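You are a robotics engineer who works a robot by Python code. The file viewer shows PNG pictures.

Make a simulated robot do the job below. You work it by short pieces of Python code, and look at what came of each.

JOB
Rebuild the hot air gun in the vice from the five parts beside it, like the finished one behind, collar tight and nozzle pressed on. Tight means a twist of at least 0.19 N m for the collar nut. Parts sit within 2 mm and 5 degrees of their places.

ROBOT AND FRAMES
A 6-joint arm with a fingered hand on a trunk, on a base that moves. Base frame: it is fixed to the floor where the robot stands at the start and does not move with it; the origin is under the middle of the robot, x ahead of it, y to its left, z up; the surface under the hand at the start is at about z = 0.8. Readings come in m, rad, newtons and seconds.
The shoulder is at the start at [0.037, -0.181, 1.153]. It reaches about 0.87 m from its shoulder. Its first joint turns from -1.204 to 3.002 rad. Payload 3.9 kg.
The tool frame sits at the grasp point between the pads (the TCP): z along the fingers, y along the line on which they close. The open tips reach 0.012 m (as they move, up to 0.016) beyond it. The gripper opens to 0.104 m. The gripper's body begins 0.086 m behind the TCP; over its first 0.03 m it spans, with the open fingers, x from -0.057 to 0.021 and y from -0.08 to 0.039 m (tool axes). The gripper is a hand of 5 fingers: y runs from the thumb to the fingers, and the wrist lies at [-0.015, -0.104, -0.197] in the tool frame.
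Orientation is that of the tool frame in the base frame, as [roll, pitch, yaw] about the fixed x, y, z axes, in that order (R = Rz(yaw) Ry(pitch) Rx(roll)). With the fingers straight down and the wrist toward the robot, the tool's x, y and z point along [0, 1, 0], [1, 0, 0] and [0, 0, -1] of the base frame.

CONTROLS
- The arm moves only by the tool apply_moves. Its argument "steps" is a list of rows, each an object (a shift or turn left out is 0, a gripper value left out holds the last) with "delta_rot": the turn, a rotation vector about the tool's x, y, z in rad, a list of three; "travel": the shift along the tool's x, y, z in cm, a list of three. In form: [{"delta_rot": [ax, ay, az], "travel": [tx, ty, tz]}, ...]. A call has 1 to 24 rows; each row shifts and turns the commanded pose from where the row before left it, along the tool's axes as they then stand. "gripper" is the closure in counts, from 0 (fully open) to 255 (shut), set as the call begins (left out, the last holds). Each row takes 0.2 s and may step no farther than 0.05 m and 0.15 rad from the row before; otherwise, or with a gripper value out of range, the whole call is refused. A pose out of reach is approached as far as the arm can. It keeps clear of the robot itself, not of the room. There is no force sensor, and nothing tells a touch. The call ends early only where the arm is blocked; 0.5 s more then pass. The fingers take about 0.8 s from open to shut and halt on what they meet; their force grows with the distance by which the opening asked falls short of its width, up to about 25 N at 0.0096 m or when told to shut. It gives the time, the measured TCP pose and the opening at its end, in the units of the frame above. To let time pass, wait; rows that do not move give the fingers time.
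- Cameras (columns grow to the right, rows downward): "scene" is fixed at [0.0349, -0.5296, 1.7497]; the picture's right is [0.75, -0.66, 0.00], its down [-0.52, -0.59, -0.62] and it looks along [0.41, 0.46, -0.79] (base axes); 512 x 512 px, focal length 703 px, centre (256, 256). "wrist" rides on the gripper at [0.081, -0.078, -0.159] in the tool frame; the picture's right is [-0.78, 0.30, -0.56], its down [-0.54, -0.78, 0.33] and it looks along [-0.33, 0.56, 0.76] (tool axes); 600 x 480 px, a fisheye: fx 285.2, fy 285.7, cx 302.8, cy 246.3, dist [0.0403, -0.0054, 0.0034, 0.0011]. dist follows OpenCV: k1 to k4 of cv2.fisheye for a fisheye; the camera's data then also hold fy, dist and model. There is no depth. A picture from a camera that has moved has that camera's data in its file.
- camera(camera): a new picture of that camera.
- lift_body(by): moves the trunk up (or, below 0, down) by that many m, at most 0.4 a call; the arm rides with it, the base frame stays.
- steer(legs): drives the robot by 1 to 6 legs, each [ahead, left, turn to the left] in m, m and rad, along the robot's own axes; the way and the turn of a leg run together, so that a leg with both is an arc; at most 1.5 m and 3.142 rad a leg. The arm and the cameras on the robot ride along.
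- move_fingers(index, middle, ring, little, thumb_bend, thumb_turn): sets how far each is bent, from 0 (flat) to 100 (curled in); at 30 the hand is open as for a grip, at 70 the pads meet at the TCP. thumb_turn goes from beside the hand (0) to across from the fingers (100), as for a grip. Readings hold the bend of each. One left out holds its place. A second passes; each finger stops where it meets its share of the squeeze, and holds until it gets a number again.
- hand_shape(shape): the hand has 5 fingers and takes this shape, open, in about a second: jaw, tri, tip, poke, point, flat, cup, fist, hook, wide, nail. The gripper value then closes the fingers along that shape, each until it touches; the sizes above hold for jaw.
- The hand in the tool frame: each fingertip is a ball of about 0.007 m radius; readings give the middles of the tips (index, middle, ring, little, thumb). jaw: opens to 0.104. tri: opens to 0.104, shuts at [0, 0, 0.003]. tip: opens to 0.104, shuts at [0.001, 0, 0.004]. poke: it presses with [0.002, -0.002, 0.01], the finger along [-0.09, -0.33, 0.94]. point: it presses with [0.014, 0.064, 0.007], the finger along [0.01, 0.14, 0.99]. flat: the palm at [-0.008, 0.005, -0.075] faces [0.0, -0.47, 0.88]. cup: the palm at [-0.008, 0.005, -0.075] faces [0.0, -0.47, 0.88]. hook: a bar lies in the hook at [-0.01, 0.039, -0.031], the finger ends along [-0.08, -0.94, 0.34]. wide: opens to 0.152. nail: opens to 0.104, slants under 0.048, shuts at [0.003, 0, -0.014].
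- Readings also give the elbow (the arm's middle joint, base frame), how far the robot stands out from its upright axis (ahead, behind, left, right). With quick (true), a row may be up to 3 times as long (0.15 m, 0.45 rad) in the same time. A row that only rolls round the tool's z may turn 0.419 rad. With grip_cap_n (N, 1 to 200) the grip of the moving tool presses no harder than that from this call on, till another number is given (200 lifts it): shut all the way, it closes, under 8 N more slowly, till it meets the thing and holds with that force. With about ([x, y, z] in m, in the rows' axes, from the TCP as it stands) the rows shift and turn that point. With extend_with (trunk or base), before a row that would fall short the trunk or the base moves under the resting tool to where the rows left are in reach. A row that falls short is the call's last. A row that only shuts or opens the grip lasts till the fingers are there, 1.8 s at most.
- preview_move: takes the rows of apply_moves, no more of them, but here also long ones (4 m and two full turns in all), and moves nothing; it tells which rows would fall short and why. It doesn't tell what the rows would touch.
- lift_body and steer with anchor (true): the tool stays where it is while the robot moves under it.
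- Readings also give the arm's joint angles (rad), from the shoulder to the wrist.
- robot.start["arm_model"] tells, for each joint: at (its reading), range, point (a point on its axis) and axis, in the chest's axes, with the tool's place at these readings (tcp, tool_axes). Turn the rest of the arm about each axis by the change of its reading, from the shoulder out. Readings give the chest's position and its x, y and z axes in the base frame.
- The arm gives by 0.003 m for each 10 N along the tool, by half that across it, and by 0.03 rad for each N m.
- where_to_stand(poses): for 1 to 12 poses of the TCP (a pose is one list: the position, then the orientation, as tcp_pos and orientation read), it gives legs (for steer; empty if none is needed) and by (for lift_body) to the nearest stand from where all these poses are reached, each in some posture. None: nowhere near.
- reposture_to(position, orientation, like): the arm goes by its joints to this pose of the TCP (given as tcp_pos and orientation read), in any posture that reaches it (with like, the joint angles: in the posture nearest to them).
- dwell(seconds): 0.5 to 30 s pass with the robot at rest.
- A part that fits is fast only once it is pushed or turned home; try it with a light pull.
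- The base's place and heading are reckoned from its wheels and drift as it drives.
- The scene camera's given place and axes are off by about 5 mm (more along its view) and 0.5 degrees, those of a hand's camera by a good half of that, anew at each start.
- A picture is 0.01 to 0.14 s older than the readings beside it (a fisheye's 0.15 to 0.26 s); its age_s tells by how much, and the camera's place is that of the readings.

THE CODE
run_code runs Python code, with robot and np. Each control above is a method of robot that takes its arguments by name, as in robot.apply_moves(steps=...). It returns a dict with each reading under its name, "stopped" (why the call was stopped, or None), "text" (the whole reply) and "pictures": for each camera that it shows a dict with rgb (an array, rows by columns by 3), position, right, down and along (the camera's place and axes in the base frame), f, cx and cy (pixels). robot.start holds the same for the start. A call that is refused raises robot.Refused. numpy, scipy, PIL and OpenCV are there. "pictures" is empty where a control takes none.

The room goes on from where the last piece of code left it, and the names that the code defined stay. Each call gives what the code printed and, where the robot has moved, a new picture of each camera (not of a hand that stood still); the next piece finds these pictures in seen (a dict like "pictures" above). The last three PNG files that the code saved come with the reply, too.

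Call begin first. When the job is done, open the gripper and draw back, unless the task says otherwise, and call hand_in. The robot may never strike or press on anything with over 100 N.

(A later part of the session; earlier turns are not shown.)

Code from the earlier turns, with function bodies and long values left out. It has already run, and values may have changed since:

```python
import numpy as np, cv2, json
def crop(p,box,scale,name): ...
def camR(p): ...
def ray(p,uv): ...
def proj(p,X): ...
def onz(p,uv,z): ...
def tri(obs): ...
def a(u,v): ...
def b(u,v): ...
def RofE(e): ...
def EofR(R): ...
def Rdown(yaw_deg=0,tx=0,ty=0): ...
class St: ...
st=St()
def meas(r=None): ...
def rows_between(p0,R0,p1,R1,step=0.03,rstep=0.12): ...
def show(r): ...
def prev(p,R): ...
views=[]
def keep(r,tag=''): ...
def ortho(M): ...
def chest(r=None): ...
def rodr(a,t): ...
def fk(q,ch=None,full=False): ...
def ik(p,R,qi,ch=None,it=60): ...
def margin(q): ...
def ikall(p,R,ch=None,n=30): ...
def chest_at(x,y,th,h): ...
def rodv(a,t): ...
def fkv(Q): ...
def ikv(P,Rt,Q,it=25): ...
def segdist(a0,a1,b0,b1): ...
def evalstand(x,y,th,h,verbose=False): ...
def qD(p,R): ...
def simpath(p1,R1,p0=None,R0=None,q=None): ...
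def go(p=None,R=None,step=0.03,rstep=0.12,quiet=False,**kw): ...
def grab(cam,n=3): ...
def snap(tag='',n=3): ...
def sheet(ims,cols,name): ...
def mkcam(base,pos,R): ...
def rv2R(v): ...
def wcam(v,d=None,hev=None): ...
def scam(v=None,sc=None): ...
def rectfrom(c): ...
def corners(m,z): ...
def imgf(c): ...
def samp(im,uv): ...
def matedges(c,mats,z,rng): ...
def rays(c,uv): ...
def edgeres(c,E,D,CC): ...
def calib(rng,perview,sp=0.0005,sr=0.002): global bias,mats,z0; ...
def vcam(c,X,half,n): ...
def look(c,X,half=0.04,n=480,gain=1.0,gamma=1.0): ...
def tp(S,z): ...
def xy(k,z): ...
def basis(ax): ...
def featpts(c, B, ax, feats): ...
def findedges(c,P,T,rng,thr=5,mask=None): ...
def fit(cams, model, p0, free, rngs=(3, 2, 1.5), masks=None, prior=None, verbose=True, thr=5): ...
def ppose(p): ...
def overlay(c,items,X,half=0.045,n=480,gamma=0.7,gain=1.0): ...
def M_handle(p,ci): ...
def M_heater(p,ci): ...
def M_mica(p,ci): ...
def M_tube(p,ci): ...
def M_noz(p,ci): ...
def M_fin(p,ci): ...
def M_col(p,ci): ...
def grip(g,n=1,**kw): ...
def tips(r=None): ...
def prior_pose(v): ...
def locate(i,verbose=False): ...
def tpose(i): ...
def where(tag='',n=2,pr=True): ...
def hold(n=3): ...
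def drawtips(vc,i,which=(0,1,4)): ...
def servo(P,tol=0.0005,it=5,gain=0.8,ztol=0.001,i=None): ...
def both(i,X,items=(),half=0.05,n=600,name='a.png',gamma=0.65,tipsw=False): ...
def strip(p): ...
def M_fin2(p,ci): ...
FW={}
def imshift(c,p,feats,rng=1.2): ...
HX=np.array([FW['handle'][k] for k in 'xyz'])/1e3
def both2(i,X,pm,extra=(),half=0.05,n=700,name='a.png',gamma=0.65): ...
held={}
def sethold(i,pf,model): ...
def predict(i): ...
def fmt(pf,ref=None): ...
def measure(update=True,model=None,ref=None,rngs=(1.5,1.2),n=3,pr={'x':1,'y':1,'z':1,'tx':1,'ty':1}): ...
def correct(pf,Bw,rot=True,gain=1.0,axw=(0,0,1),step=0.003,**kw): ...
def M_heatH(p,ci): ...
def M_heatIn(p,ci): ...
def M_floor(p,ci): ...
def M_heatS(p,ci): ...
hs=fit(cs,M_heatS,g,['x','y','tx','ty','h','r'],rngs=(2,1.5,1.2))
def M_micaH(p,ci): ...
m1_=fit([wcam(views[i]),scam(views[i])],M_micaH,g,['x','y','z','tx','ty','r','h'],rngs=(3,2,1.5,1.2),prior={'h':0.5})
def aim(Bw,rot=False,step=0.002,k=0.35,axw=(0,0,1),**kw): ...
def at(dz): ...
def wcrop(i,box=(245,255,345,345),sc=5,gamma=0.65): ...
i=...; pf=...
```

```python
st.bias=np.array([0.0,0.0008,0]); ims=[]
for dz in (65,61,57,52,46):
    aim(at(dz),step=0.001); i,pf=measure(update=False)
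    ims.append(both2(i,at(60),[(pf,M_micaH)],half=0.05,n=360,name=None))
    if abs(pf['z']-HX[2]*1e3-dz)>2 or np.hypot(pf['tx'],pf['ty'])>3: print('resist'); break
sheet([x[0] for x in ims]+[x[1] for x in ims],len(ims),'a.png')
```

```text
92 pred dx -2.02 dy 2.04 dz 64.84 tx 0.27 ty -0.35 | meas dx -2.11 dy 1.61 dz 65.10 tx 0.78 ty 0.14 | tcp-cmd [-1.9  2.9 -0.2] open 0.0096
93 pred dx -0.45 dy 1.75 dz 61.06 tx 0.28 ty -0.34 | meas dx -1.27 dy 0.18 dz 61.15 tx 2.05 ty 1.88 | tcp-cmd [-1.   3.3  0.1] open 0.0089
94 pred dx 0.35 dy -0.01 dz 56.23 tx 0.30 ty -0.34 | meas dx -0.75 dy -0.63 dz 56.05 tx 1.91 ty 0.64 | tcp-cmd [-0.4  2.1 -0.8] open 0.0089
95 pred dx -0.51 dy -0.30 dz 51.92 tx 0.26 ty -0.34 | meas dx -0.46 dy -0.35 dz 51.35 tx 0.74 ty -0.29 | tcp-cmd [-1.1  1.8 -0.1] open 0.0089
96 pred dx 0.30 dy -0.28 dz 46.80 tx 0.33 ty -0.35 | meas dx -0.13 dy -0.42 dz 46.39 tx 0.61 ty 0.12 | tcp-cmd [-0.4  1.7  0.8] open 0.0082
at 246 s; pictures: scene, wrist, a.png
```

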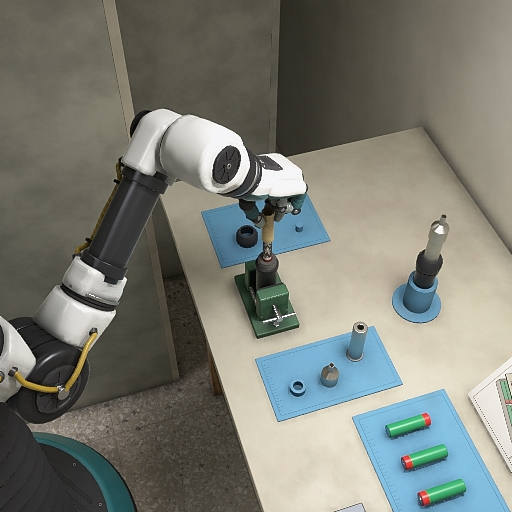

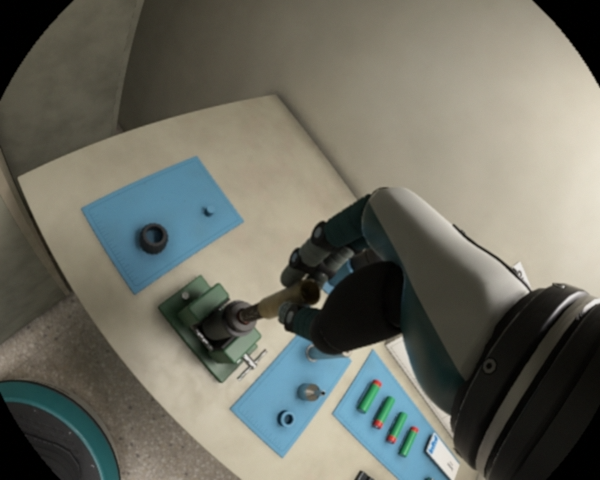

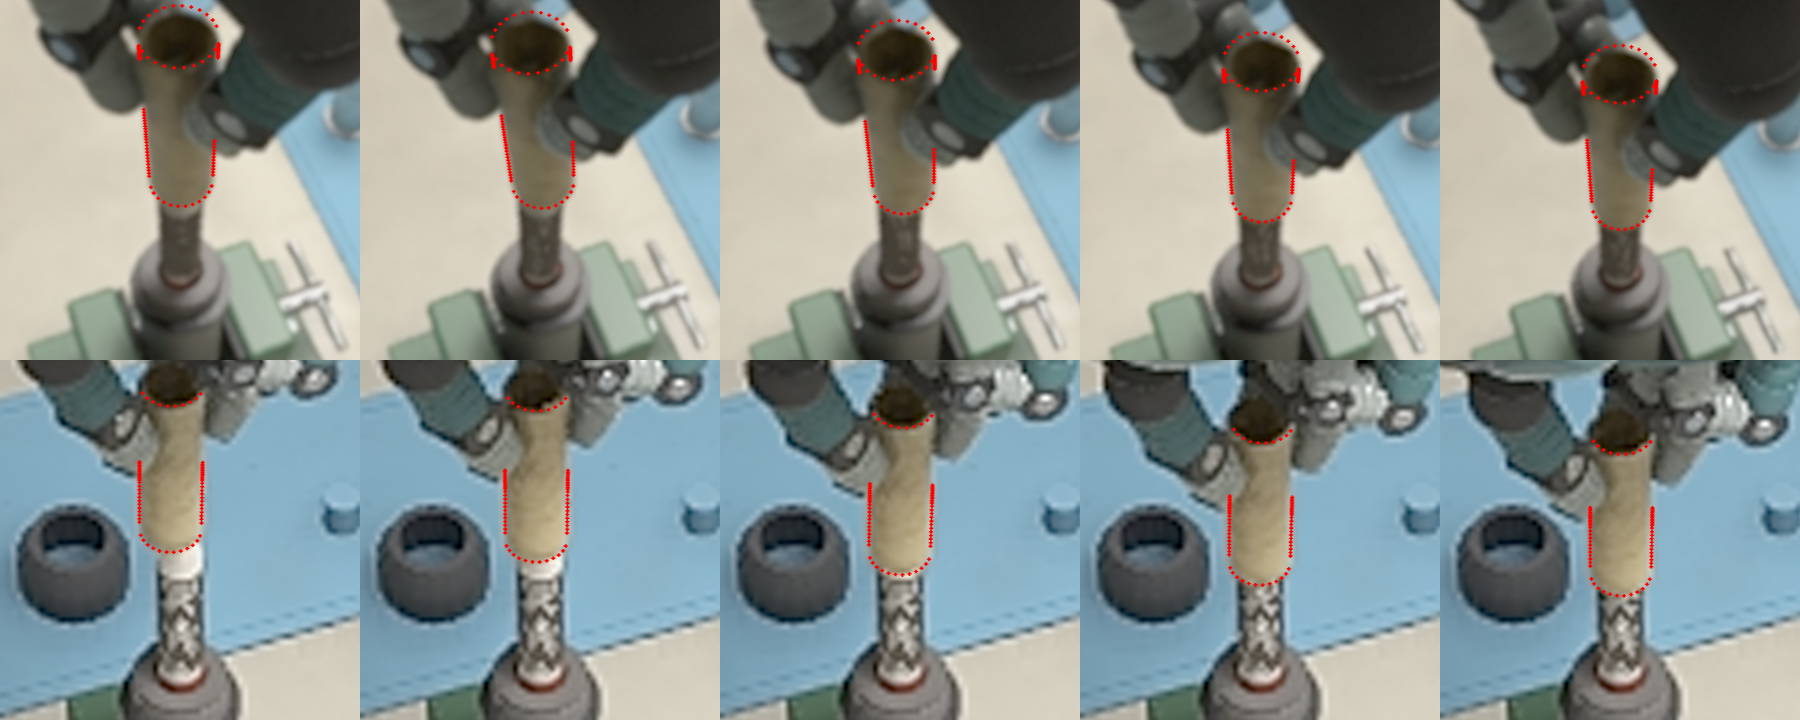

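```python
ims=[]
for dz in (36,25,14,6,2,-1):
    aim(at(dz),step=0.002 if dz>5 else 0.001); i,pf=measure(update=False)
    ims.append(both2(i,at(30),[(pf,M_micaH)],half=0.05,n=300,name=None))
    if abs(pf['z']-HX[2]*1e3-dz)>2 or np.hypot(pf['tx'],pf['ty'])>3: print('resist'); break
sheet([x[0] for x in ims]+[x[1] for x in ims],len(ims),'a.png')
both2(i,at(25),[],half=0.045,n=600,name='b.png');
```

```text
97 pred dx 0.18 dy -1.18 dz 35.81 tx 0.33 ty -0.38 | meas dx 0.04 dy -0.35 dz 35.28 tx 0.36 ty -1.29 | tcp-cmd [-0.5  0.7 -0.2] open 0.0082
98 pred dx 0.08 dy 0.59 dz 24.94 tx 0.39 ty -0.39 | meas dx -0.31 dy -0.22 dz 24.61 tx 0.49 ty 0.69 | tcp-cmd [-0.5  2.1 -0.1] open 0.0083
99 pred dx 0.28 dy 0.28 dz 13.90 tx 0.41 ty -0.41 | meas dx -0.12 dy -0.20 dz 14.26 tx 0.23 ty 0.36 | tcp-cmd [-0.3  2.  -0.1] open 0.0083
100 pred dx 0.65 dy 0.38 dz 5.74 tx 0.44 ty -0.41 | meas dx -0.06 dy -0.27 dz 5.34 tx 0.22 ty 0.48 | tcp-cmd [ 0.2  2.2 -0.3] open 0.0094
101 pred dx 0.07 dy 0.08 dz 2.79 tx 0.44 ty -0.44 | meas dx -0.04 dy -0.03 dz 2.56 tx -0.28 ty 0.05 | tcp-cmd [-0.2  2.   0.8] open 0.0097
102 pred dx 0.25 dy 0.08 dz 0.42 tx 0.45 ty -0.40 | meas dx -0.12 dy -0.14 dz 0.31 tx 0.16 ty 0.30 | tcp-cmd [0.1 2.1 1.4] open 0.01
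at 257 s; pictures: scene, wrist, a.png, b.png
```

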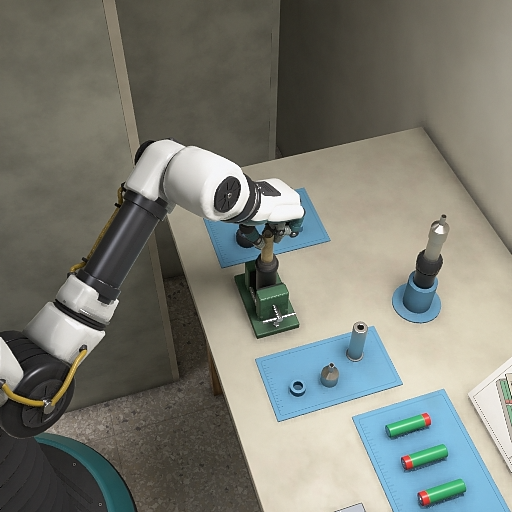

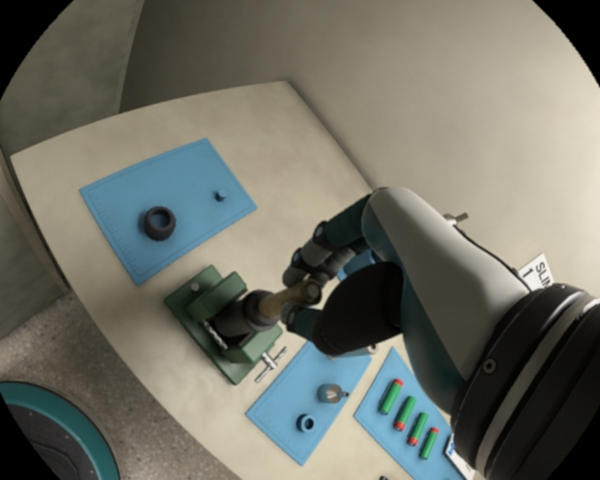

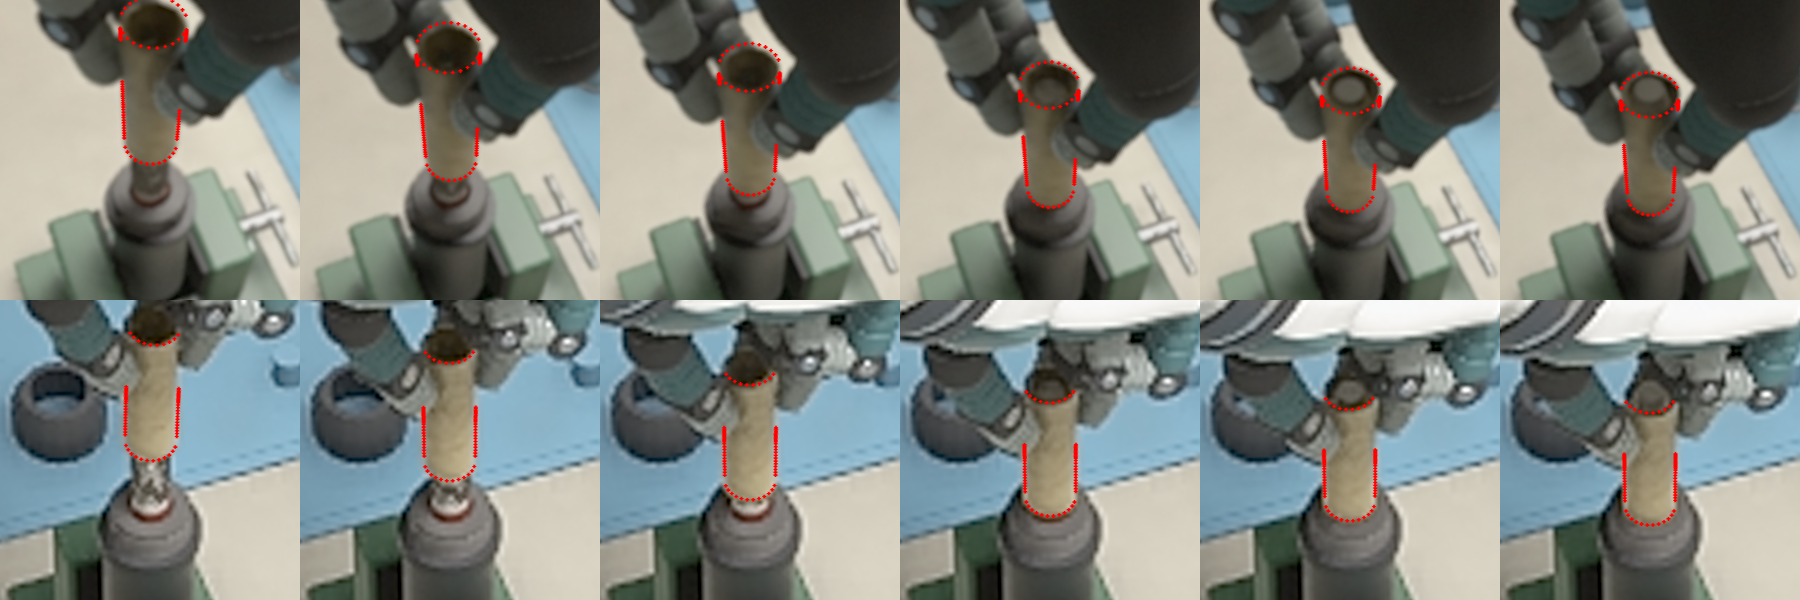

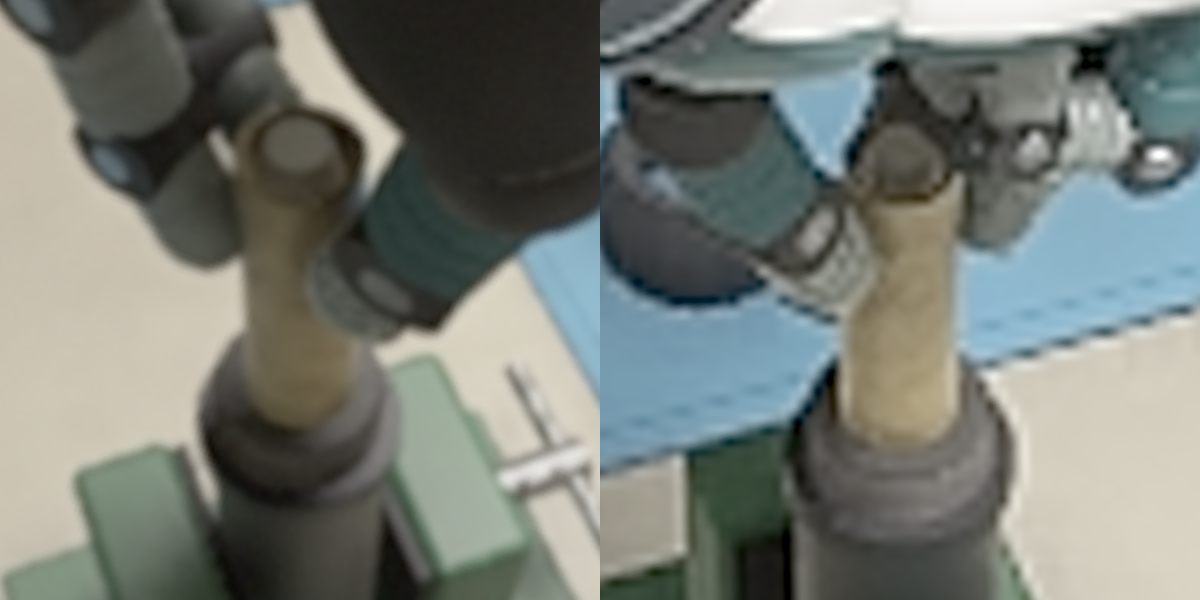

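```python
go(st.p+[0,0,-0.0015],step=0.001,quiet=True); i,pf=measure(update=False)
go(st.p+[0,0,0.002],step=0.001,quiet=True)
r=grip(185); print(r['opening']); r=grip(150); print(r['opening'])
go(st.p+[0,0,0.045],step=0.008); i1=where(n=3)
go([0.50,-0.15,1.02],Rdown(0),step=0.02); i2=where(n=3)
def M_micaS(p,ci): return [('s',p['r'],8,p['r'],54),('c',p['r'],p['h'],100,180),('c',p['r'],0,0,70)]
g=dict(x=HX[0]*1e3,y=HX[1]*1e3,z=HX[2]*1e3,tx=0,ty=0,r=8.55,h=58)
cs=[wcam(views[i1]),wcam(views[i2]),scam(views[i2])]
ms=fit(cs,M_micaS,g,['x','y','z','tx','ty','h','r'],rngs=(2,1.5,1.2)); print(fmt(ms))
sheet([overlay(c,[(ms,M_micaS(ms,0))],HX+[0,0,0.025],0.045,560) for c in cs],3,'a.png')
```

```text
103 pred dx 0.13 dy -0.01 dz -0.10 tx 0.41 ty -0.41 | meas dx 0.11 dy 0.00 dz -0.44 tx -0.13 ty -0.19 | tcp-cmd [-0.1  2.   2.4] open 0.0101
0.0296
0.0423
t 262.8 p [ 0.4841 -0.0477  1.0126] err_mm [-1.4823  1.4775  0.5023] rot_err [-0.0002 -0.0012  0.0013] open 0.0423 stop None
view 104 true [ 484.23  -47.27 1012.19] -cmd [-1.35  1.91  0.1 ] rot [-0.3 -0.4  0.7] q [ 0.302  0.171  1.902  0.021 -1.548  0.213] ch [-0.1011, 0.1328, 1.3465]
t 265.3 p [ 0.4967 -0.1472  1.0215] err_mm [-3.3  2.8  1.5] rot_err [ 0.     -0.0056  0.0032] open 0.0423 stop None
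view 105 true [ 497.04 -147.36 1021.27] -cmd [-2.96  2.64  1.27] rot [-0.  -4.5  2. ] q [ 0.258  0.569  1.854  0.401 -1.452  0.332] ch [-0.1012, 0.1307, 1.3472]
x=486.73(0.13) y=-48.57(0.10) z=917.92(0.29) tx=0.62(0.21) ty=-0.76(0.17) h=54.79(0.44) r=8.67(0.04) | [(42, 0.1), (37, 0.52), (42, 0.18)]
dx 0.09 dy -0.30 dz 0.07 tx 0.62 ty -0.76
at 266 s; pictures: scene, wrist, a.png
```

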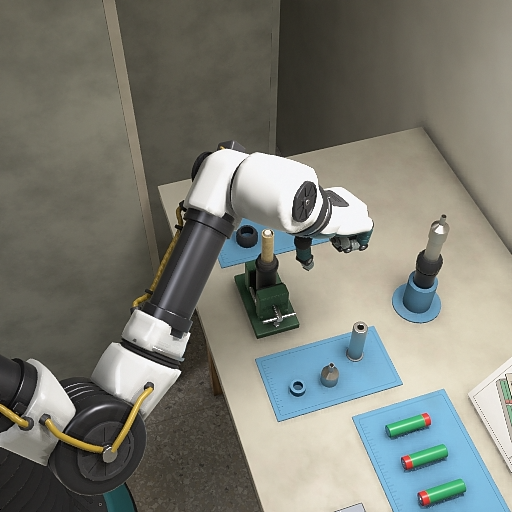

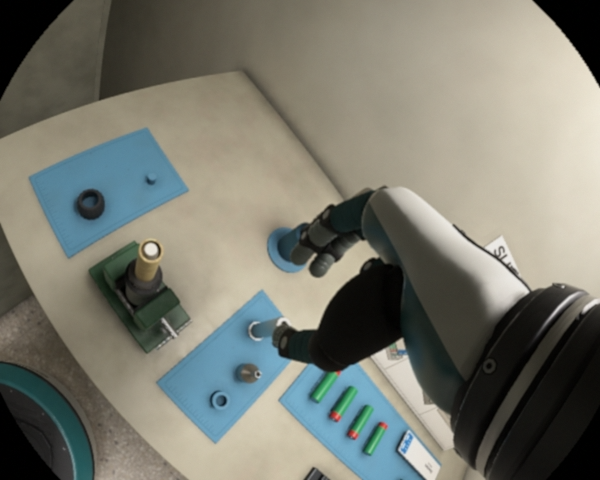

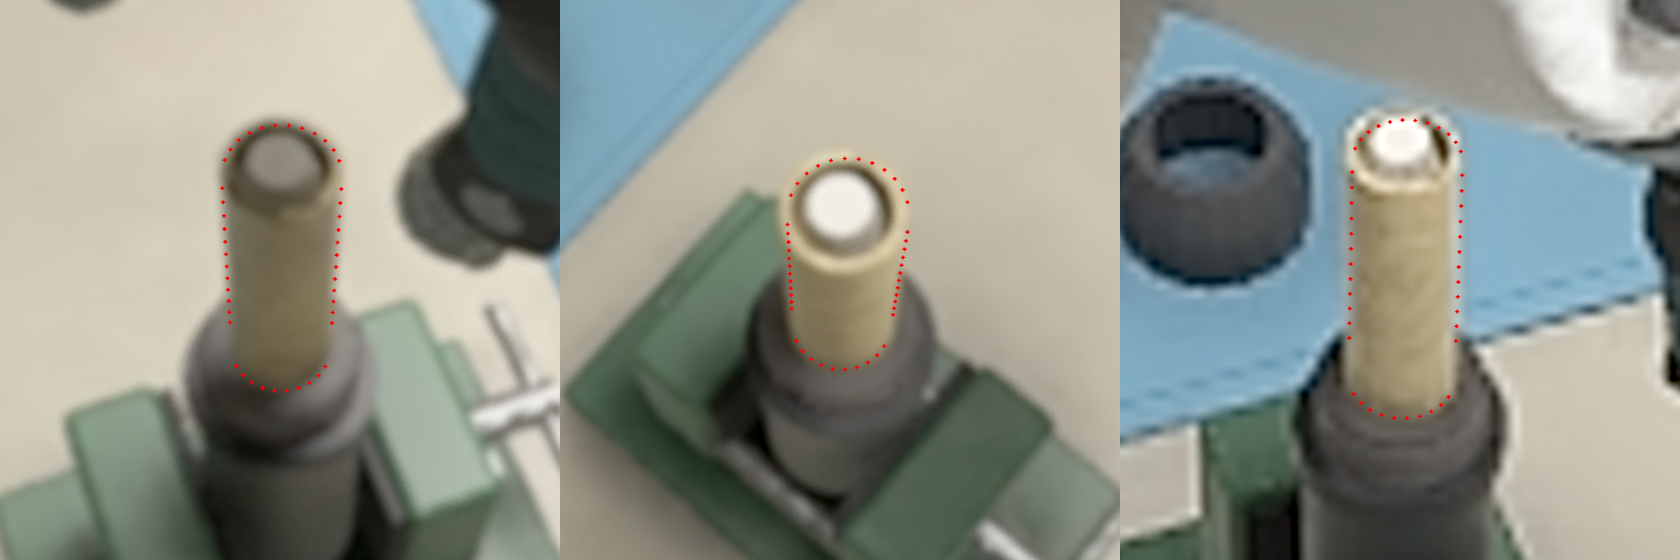

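```python
tpos=np.array([FW['tube']['x'],FW['tube']['y'],0])/1e3
go(tpos+[-0.001,0,0.96],Rdown(0),step=0.02); go(tpos+[-0.001,0,0.90],step=0.012); i=servo(tpos+[-0.001,0,0.90],tol=0.0012,it=3,gain=0.6)
go(st.p+[0,0,-0.040],step=0.004); i=servo(tpos+[-0.001,0,0.860],tol=0.0006,gain=0.6); print(tips()[[0,1,4]],st.last['joint angles'])
both(i,tpos+[0,0,0.845],[(FW['tube'],M_tube(FW['tube'],0))],tipsw=True,half=0.055);
```

```text
t 267.4 p [ 0.5224 -0.2087  0.9595] err_mm [-0.9183  2.937  -0.5   ] rot_err [ 0.002  -0.0036  0.0032] open 0.0424 stop None
t 269.3 p [ 0.5226 -0.211   0.9016] err_mm [-0.7183  0.637   1.6   ] rot_err [ 0.     -0.0036  0.0032] open 0.0424 stop None
  servo 106 err [ 0.33 -0.91 -0.97]
t 272.2 p [ 0.5221 -0.2106  0.8604] err_mm [-1.2183  1.037   0.4   ] rot_err [ 0.     -0.0036  0.0032] open 0.0424 stop None
  servo 107 err [-0.22 -1.5  -0.48]
  servo 108 err [-0.21 -1.6  -0.53]
  servo 109 err [ 0.28 -0.65  0.32]
  servo 110 err [ 0.12 -0.25 -0.18]
[[  8.7  28.7   3.9]
 [ -8.9  28.5   4.9]
 [ -1.2 -28.1   2.7]] [0.26, 0.511, 0.0, 1.299, 0.436, -0.946, 0.091]
at 276 s; pictures: scene, wrist, a.png
```

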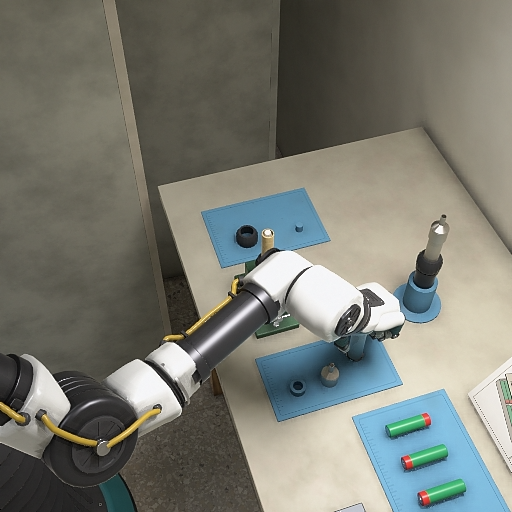

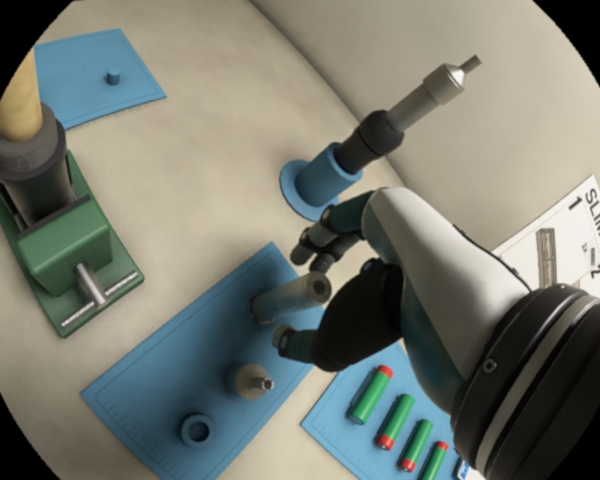

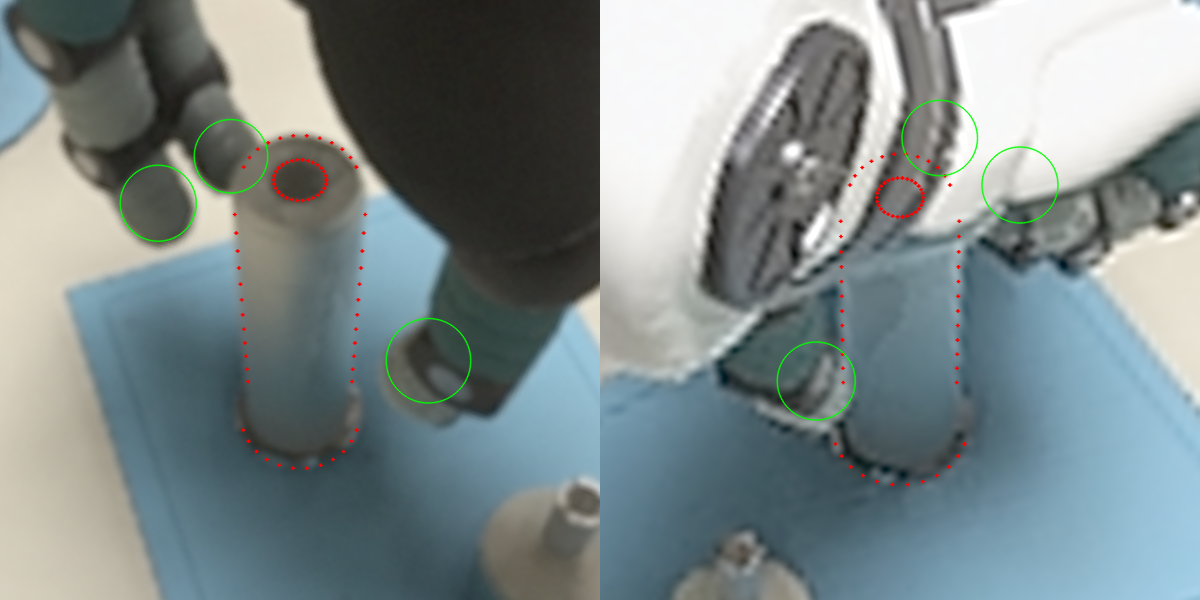

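```python
iT0=i
r=grip(172); print(r['opening'],tips()[[0,1,4]].ravel())
r=grip(255,grip_cap_n=6); print(r['opening'],r['bend'],tips()[[0,1,4]].ravel()); r=grip(255,n=2,grip_cap_n=12); i=where()
ims=both(i,tpos+[0,0,0.845],[(FW['tube'],M_tube(FW['tube'],0))],n=500,name=None,half=0.055)
go(st.p+[0,0,0.035],step=0.005); i=where(); print(st.last['opening'],tips()[[0,1,4]].ravel())
ims+=both(i,tpos+[0,0,0.865],n=500,name=None,half=0.055); sheet(ims,2,'a.png')
```

```text
0.035 [  8.6  22.8   3.2  -9.   24.    4.2  -0.2 -23.3   2.5]
0.0152 [65.0, 65.0, 96.0, 97.0, 64.0, 100.0] [  7.8  13.6   4.5  -9.6  14.3   3.7   0.7 -16.2   3.3]
view 111 true [ 523.13 -211.25  859.94] -cmd [-0.1   2.64  0.36] rot [ 3.4 -3.8  4.2] q [ 0.26   0.511  1.299  0.436 -0.944  0.091] ch [-0.1006, 0.1306, 1.3476]
t 281.6 p [ 0.5232 -0.2117  0.8964] err_mm [-0.0349  2.187   1.8167] rot_err [ 0.     -0.0036  0.0032] open 0.0129 stop None
view 112 true [ 522.71 -211.75  896.2 ] -cmd [-0.52  2.13  1.62] rot [ 3.5 -2.2  3.1] q [ 0.246  0.557  1.412  0.454 -1.038  0.14 ] ch [-0.1007, 0.1305, 1.3476]
0.0129 [  8.7  12.3   4.4  -8.8  13.    3.6  -0.3 -16.4   3.2]
at 282 s; pictures: scene, wrist, a.png
```

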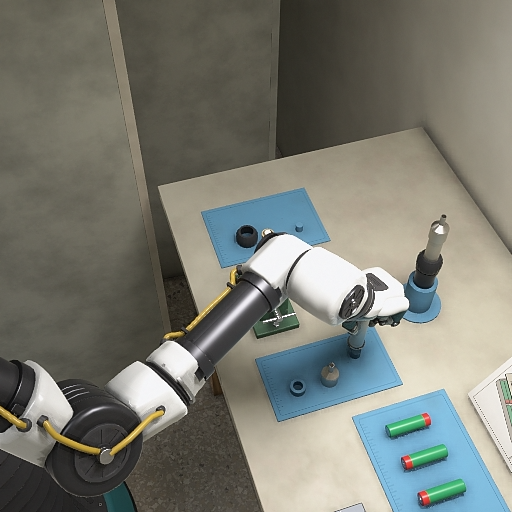

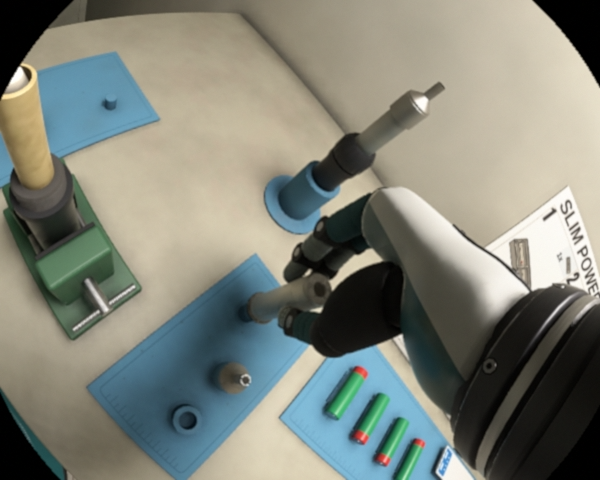

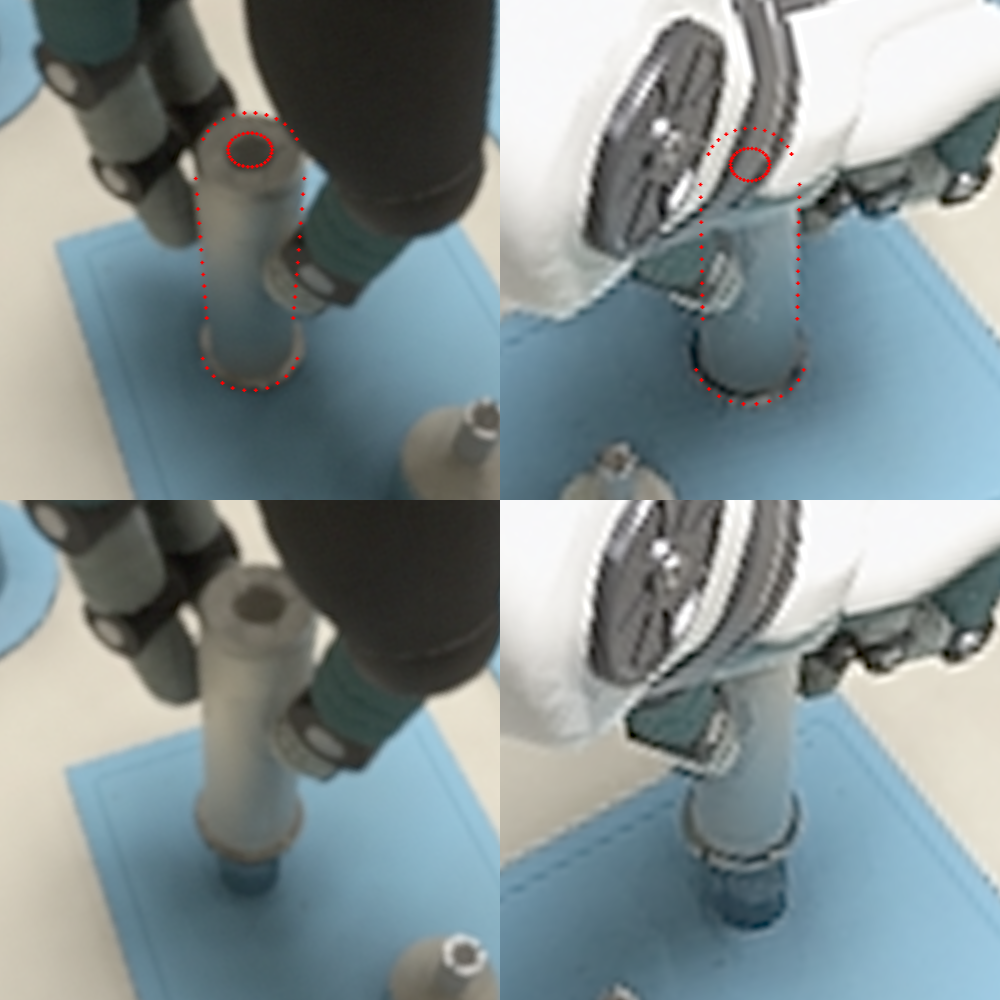

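```python
go(st.p+[0,0,0.03],step=0.006); go([0.52,-0.19,1.065],step=0.02); go([HX[0]-0.001,HX[1],1.065],step=0.015); i=where(n=4)
p,R=tpose(i); B=p+R@np.array([0,0.001,0.059])
def M_tubeH(p,ci):
    f=[('s',p['r'],14,p['r'],28),('c',p['rf'],0.5,0,85),('c',p['ri'],p['h'],0,180)]
    if ci==0: f+=[('s',p['r'],28,p['r'],42,-1),('s',p['r'],66,p['r'],73)]
    else: f+=[('s',p['r'],28,p['r'],38)]
    return f
g=dict(x=B[0]*1e3,y=B[1]*1e3,z=B[2]*1e3,tx=0,ty=0,r=10.6,rf=12.8,ri=4.2,h=78)
t1=fit([wcam(views[i]),scam(views[i])],M_tubeH,g,['x','y','z','tx','ty','r','rf','ri','h'],rngs=(3,2,1.5,1.2),prior={'h':0.5},thr=3); print(fmt(t1))
ms0=dict(ms,x=HX[0]*1e3,y=HX[1]*1e3,z=HX[2]*1e3,tx=0,ty=0,h=58)
both2(i,B+[0,0,0.015],[(t1,M_tubeH),(ms0,M_micaS)],half=0.06,n=800);
```

```text
t 283.5 p [ 0.5233 -0.2133  0.9264] err_mm [0.0651 0.587  1.8167] rot_err [ 0.     -0.0036  0.0032] open 0.0129 stop None
t 285.5 p [ 0.5191 -0.1872  1.0665] err_mm [-0.9  2.8  1.5] rot_err [ 0.     -0.0036  0.0032] open 0.0128 stop None
t 288.5 p [ 0.4845 -0.0446  1.0673] err_mm [-1.1431  3.6694  2.3   ] rot_err [ 0.     -0.0036  0.0032] open 0.0129 stop None
view 113 true [ 484.61  -45.38 1066.71] -cmd [-1.03  2.89  1.71] rot [ 0.6 -4.   2. ] q [ 0.419  0.187  1.953  0.059 -1.735  0.215] ch [-0.0996, 0.1338, 1.3465]
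x=484.92(0.09) y=-43.86(0.08) z=1008.94(0.36) tx=0.17(0.11) ty=-1.98(0.11) r=10.68(0.03) rf=13.21(0.15) ri=4.56(0.04) h=76.92(0.39) | [(99, 0.07), (84, 0.24)]
dx -1.72 dy 4.41 dz 91.08 tx 0.17 ty -1.98
at 289 s; pictures: scene, wrist, a.png
```

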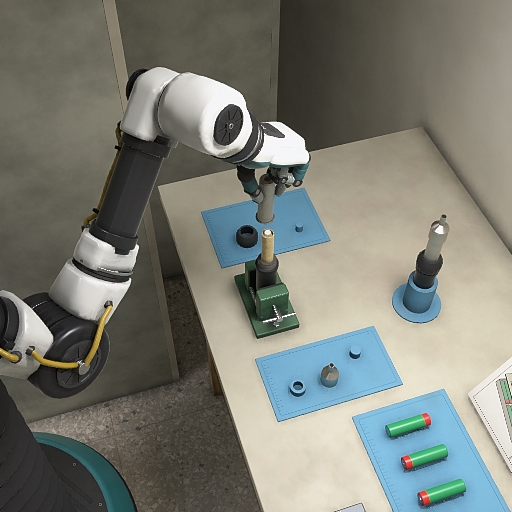

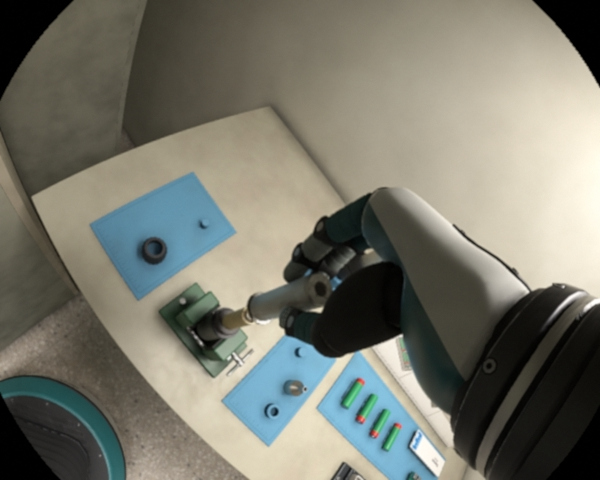

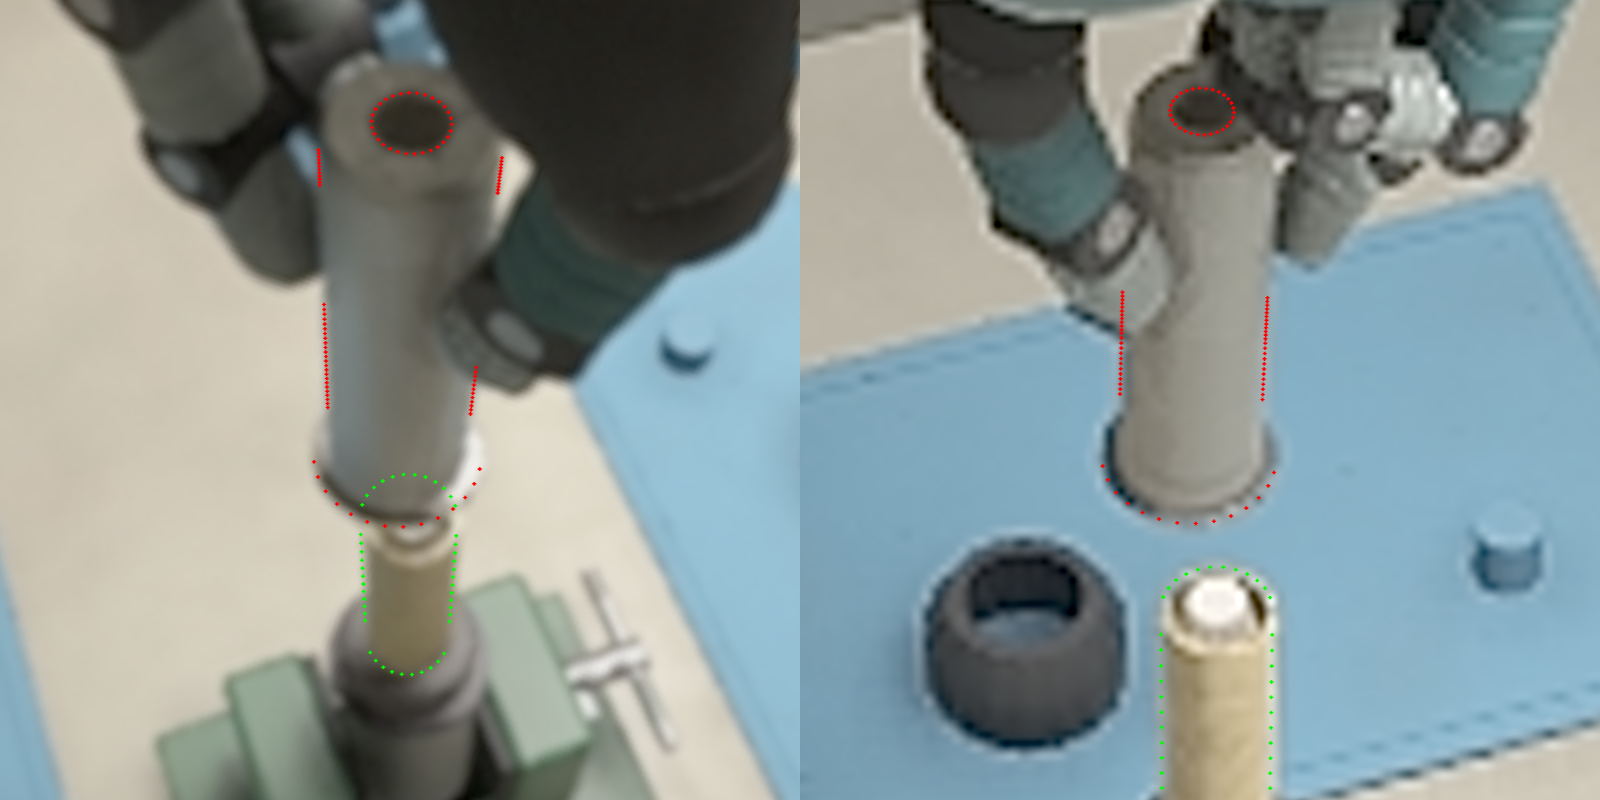

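```python
def M_micaS2(p,ci): return [('s',p['r'],8,p['r'],54),('c',p['r'],0,0,70)]+([('c',p['r'],58,110,180)] if ci in(0,2) else [])
ms=fit([wcam(views[104]),wcam(views[105]),scam(views[113]),wcam(views[110]),wcam(views[112])],M_micaS2,ms0,['x','y','tx','ty','r'],rngs=(1.2,1.0)); print(fmt(ms))
Bm,am=ppose(ms); print('mica top offset',(Bm+am*0.058-HX)*1000)
sethold(i,t1,M_tubeH); held['i']=i; print(held['Bt'],held['At'])
st.bias=np.array([-0.001,0.0025,0])
OFF=(Bm+am*0.058-HX)*[1,1,0]
aim(at(77)+OFF,rot=True); i,pf=measure()
aim(at(70)+OFF,rot=True); i,pf=measure()
aim(at(65)+OFF,step=0.001); i,pf=measure(update=False)
both2(i,at(80),[(pf,M_tubeH),(ms,M_micaS)],half=0.06,n=700);
```

```text
x=486.65(0.11) y=-48.69(0.10) tx=0.37(0.19) ty=-0.24(0.16) r=8.67(0.04) | [(36, 0.13), (26, 0.53), (33, 0.21), (1, 0.07), (6, 0.56)]
dx 0.00 dy -0.42 dz 0.00 tx 0.37 ty -0.24
mica top offset [ 0.3774 -0.6612 58.    ]
[0.0015 0.0001 0.0578] [-0.0339  0.0068 -0.9994]
114 pred dx 0.40 dy 0.51 dz 78.15 tx 0.24 ty -0.03 | meas dx -0.48 dy 0.75 dz 78.14 tx 1.21 ty -0.14 | tcp-cmd [-0.7  3.8  1.2] open 0.0141
115 pred dx 0.10 dy -0.33 dz 71.68 tx 0.27 ty 0.04 | meas dx 0.95 dy -0.58 dz 71.43 tx -0.86 ty 0.53 | tcp-cmd [-0.9  3.4  1.7] open 0.0138
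116 pred dx 0.54 dy -0.13 dz 66.36 tx -0.80 ty 0.54 | meas dx 1.17 dy -0.91 dz 66.54 tx -1.59 ty 1.13 | tcp-cmd [-0.7  3.7  1.4] open 0.0131
at 295 s; pictures: scene, wrist, a.png
```

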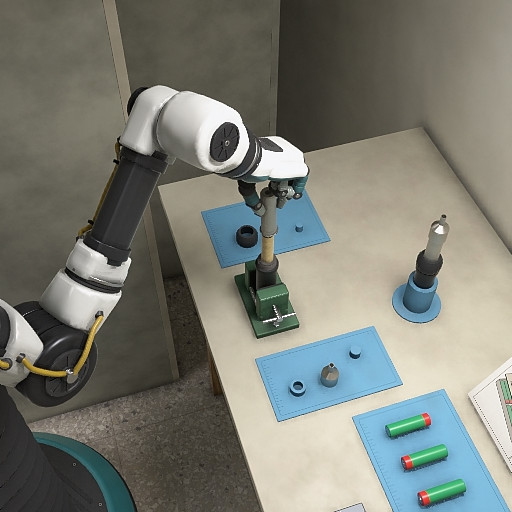

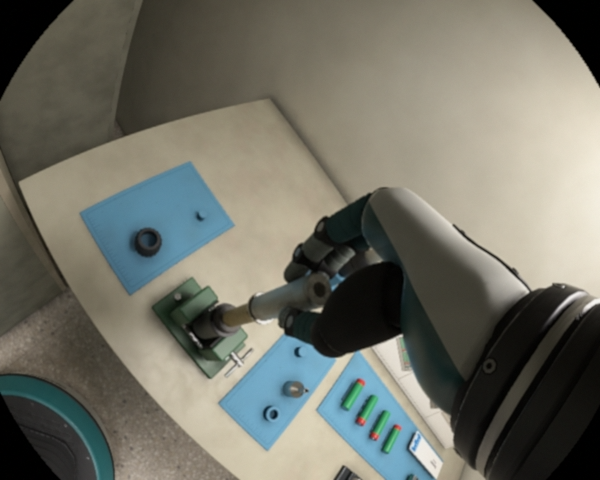

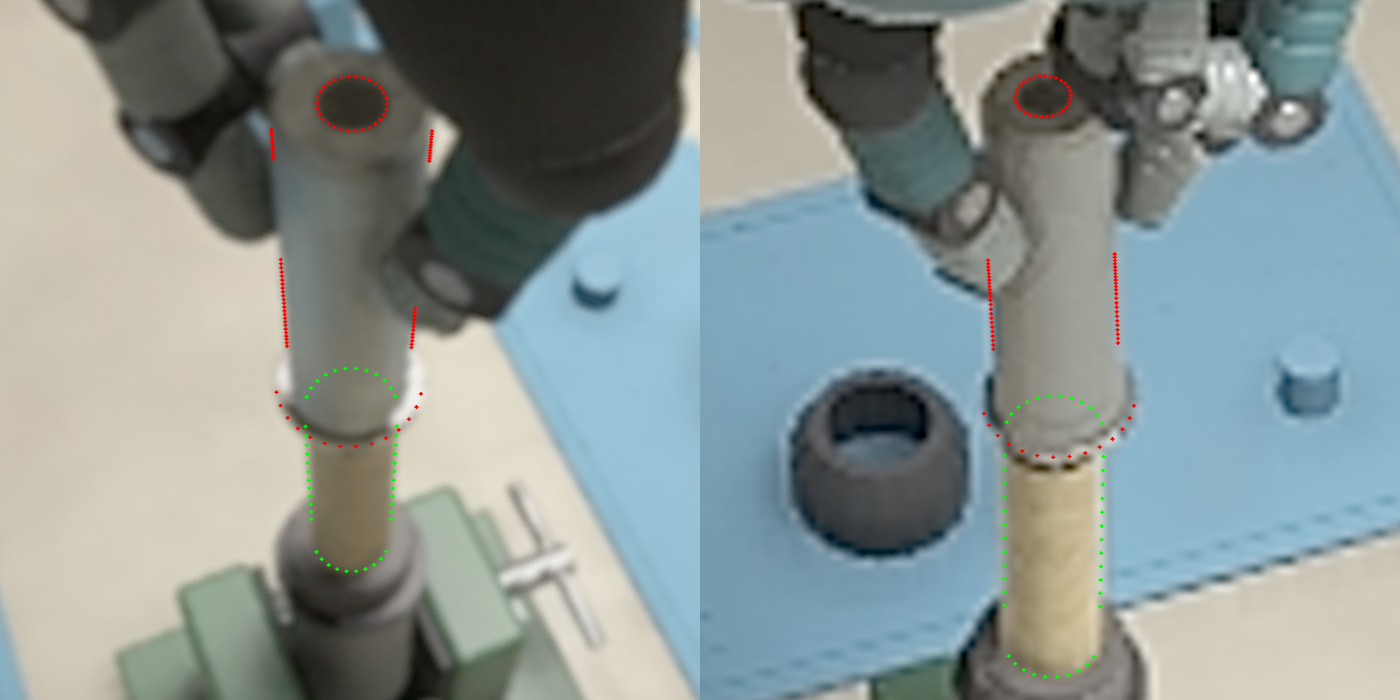

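```python
for k in range(2):
    robot.dwell(seconds=0.7); i,pf=measure(update=False)
ks=[113,114,115,116,i-1,i]
sheet([wcrop(k,(240,255,340,345)) for k in ks],3,'a.png')
for k in ks: print(tips(views[k]['r'])[[0,1,4]].ravel(),views[k]['r']['bend'])
```

```text
117 pred dx 0.60 dy -0.19 dz 66.47 tx -0.82 ty 0.53 | meas dx 1.15 dy -0.84 dz 66.66 tx -1.50 ty 1.02 | tcp-cmd [-0.6  3.6  1.5] open 0.0131
118 pred dx 0.62 dy -0.14 dz 66.46 tx -0.81 ty 0.53 | meas dx 1.09 dy -0.85 dz 66.87 tx -1.13 ty 1.20 | tcp-cmd [-0.6  3.7  1.5] open 0.0137
[  8.7  12.3   4.4  -9.2  13.3   5.5  -1.  -16.    2.3] [66.0, 65.0, 100.0, 100.0, 64.0, 100.0]
[  8.7  12.3   4.4  -9.2  13.3   5.5  -0.1 -15.5   2.3] [66.0, 65.0, 100.0, 100.0, 63.0, 100.0]
[  8.7  12.3   4.4  -8.7  13.    4.2   0.5 -16.1   3.2] [66.0, 65.0, 100.0, 100.0, 64.0, 100.0]
[  8.2  12.2   4.   -8.7  13.    4.2  -0.7 -15.6   3.3] [66.0, 66.0, 100.0, 100.0, 64.0, 100.0]
[  8.2  12.2   4.   -8.7  13.    4.2  -0.7 -15.6   3.3] [66.0, 66.0, 100.0, 100.0, 64.0, 100.0]
[  8.2  12.2   4.   -8.7  13.    4.2  -0.1 -14.8   2.9] [66.0, 65.0, 100.0, 100.0, 64.0, 100.0]
at 297 s; pictures: scene, wrist, a.png
```

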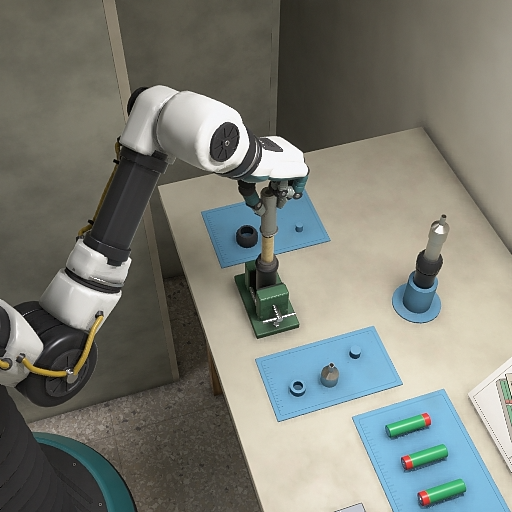

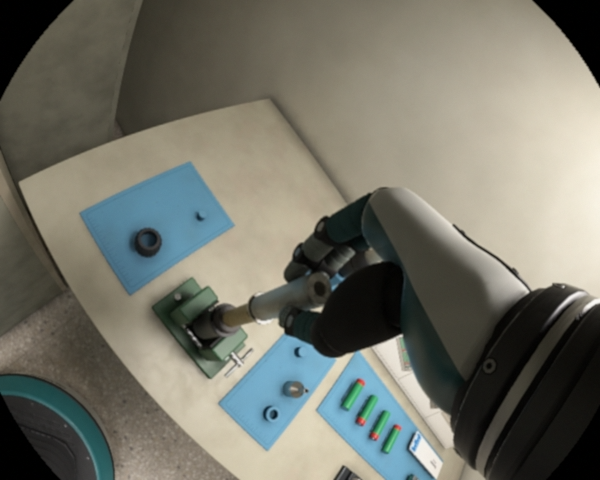

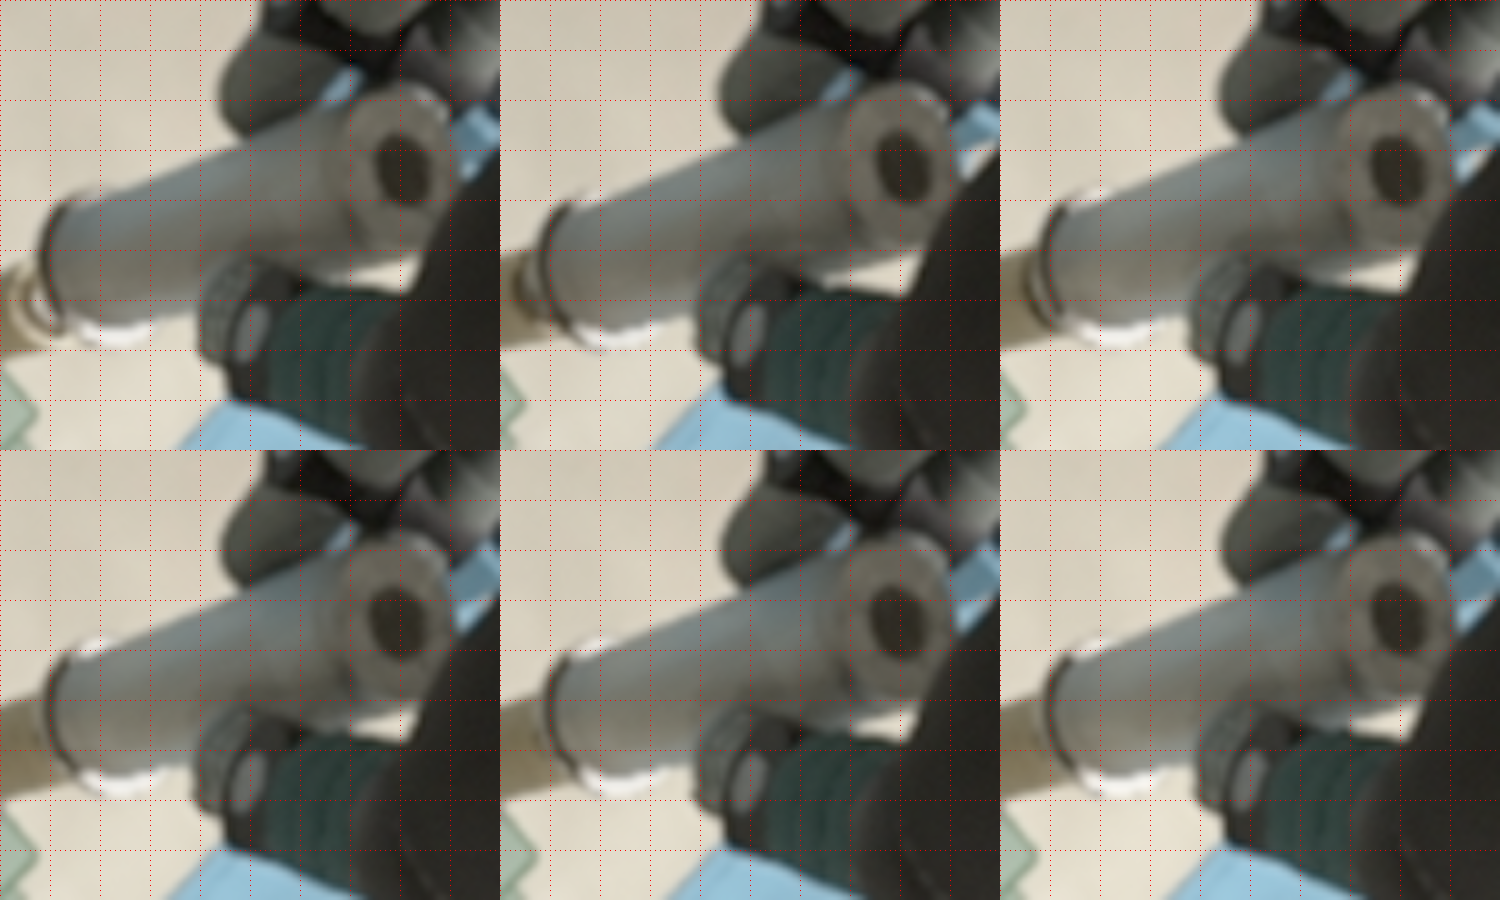

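```python
sethold(i,pf,M_tubeH); held['i']=i
aim(at(63)+OFF,rot=True,step=0.001); i,pf=measure()
ims=[both2(i,at(75),[(pf,M_tubeH)],half=0.055,n=360,name=None)]
for dz in (60,57,54,50):
    e=np.array([pf['x'],pf['y']])-(HX+OFF)[:2]*1e3
    if dz>56 and np.linalg.norm(e)>1.3:
        aim(at(dz+3)+OFF,step=0.001,k=0.5); i,pf=measure()
    aim(at(dz-1.3)+OFF,step=0.001); i,pf=measure(update=dz>58)
    ims.append(both2(i,at(75),[(pf,M_tubeH)],half=0.055,n=360,name=None))
    if abs(pf['z']-HX[2]*1e3-dz)>2 or np.hypot(pf['tx'],pf['ty'])>3: print('resist'); break
sheet([x[0] for x in ims]+[x[1] for x in ims],len(ims),'a.png')
```

```text
119 pred dx 1.32 dy -1.00 dz 64.46 tx -0.30 ty -0.01 | meas dx 1.28 dy -0.96 dz 64.30 tx -0.23 ty -0.10 | tcp-cmd [-0.2  3.   1.5] open 0.0137
120 pred dx 1.37 dy -1.36 dz 60.63 tx -0.23 ty -0.09 | meas dx 1.42 dy -1.39 dz 60.70 tx -0.29 ty -0.04 | tcp-cmd [0.4 2.5 1.9] open 0.0137
121 pred dx 1.20 dy -0.69 dz 57.03 tx -0.26 ty -0.04 | meas dx 0.86 dy -0.28 dz 56.99 tx 0.07 ty -0.46 | tcp-cmd [0.6 3.  1.3] open 0.0137
122 pred dx 0.55 dy -0.08 dz 54.77 tx -0.28 ty -0.06 | meas dx 0.52 dy -0.07 dz 54.50 tx -0.13 ty -0.19 | tcp-cmd [0.2 3.5 2.1] open 0.0137
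123 pred dx 0.34 dy -0.33 dz 50.46 tx -0.24 ty -0.03 | meas dx 0.47 dy -0.42 dz 50.37 tx -0.29 ty -0.03 | tcp-cmd [0.1 3.5 1.8] open 0.0137
at 305 s; pictures: scene, wrist, a.png
```

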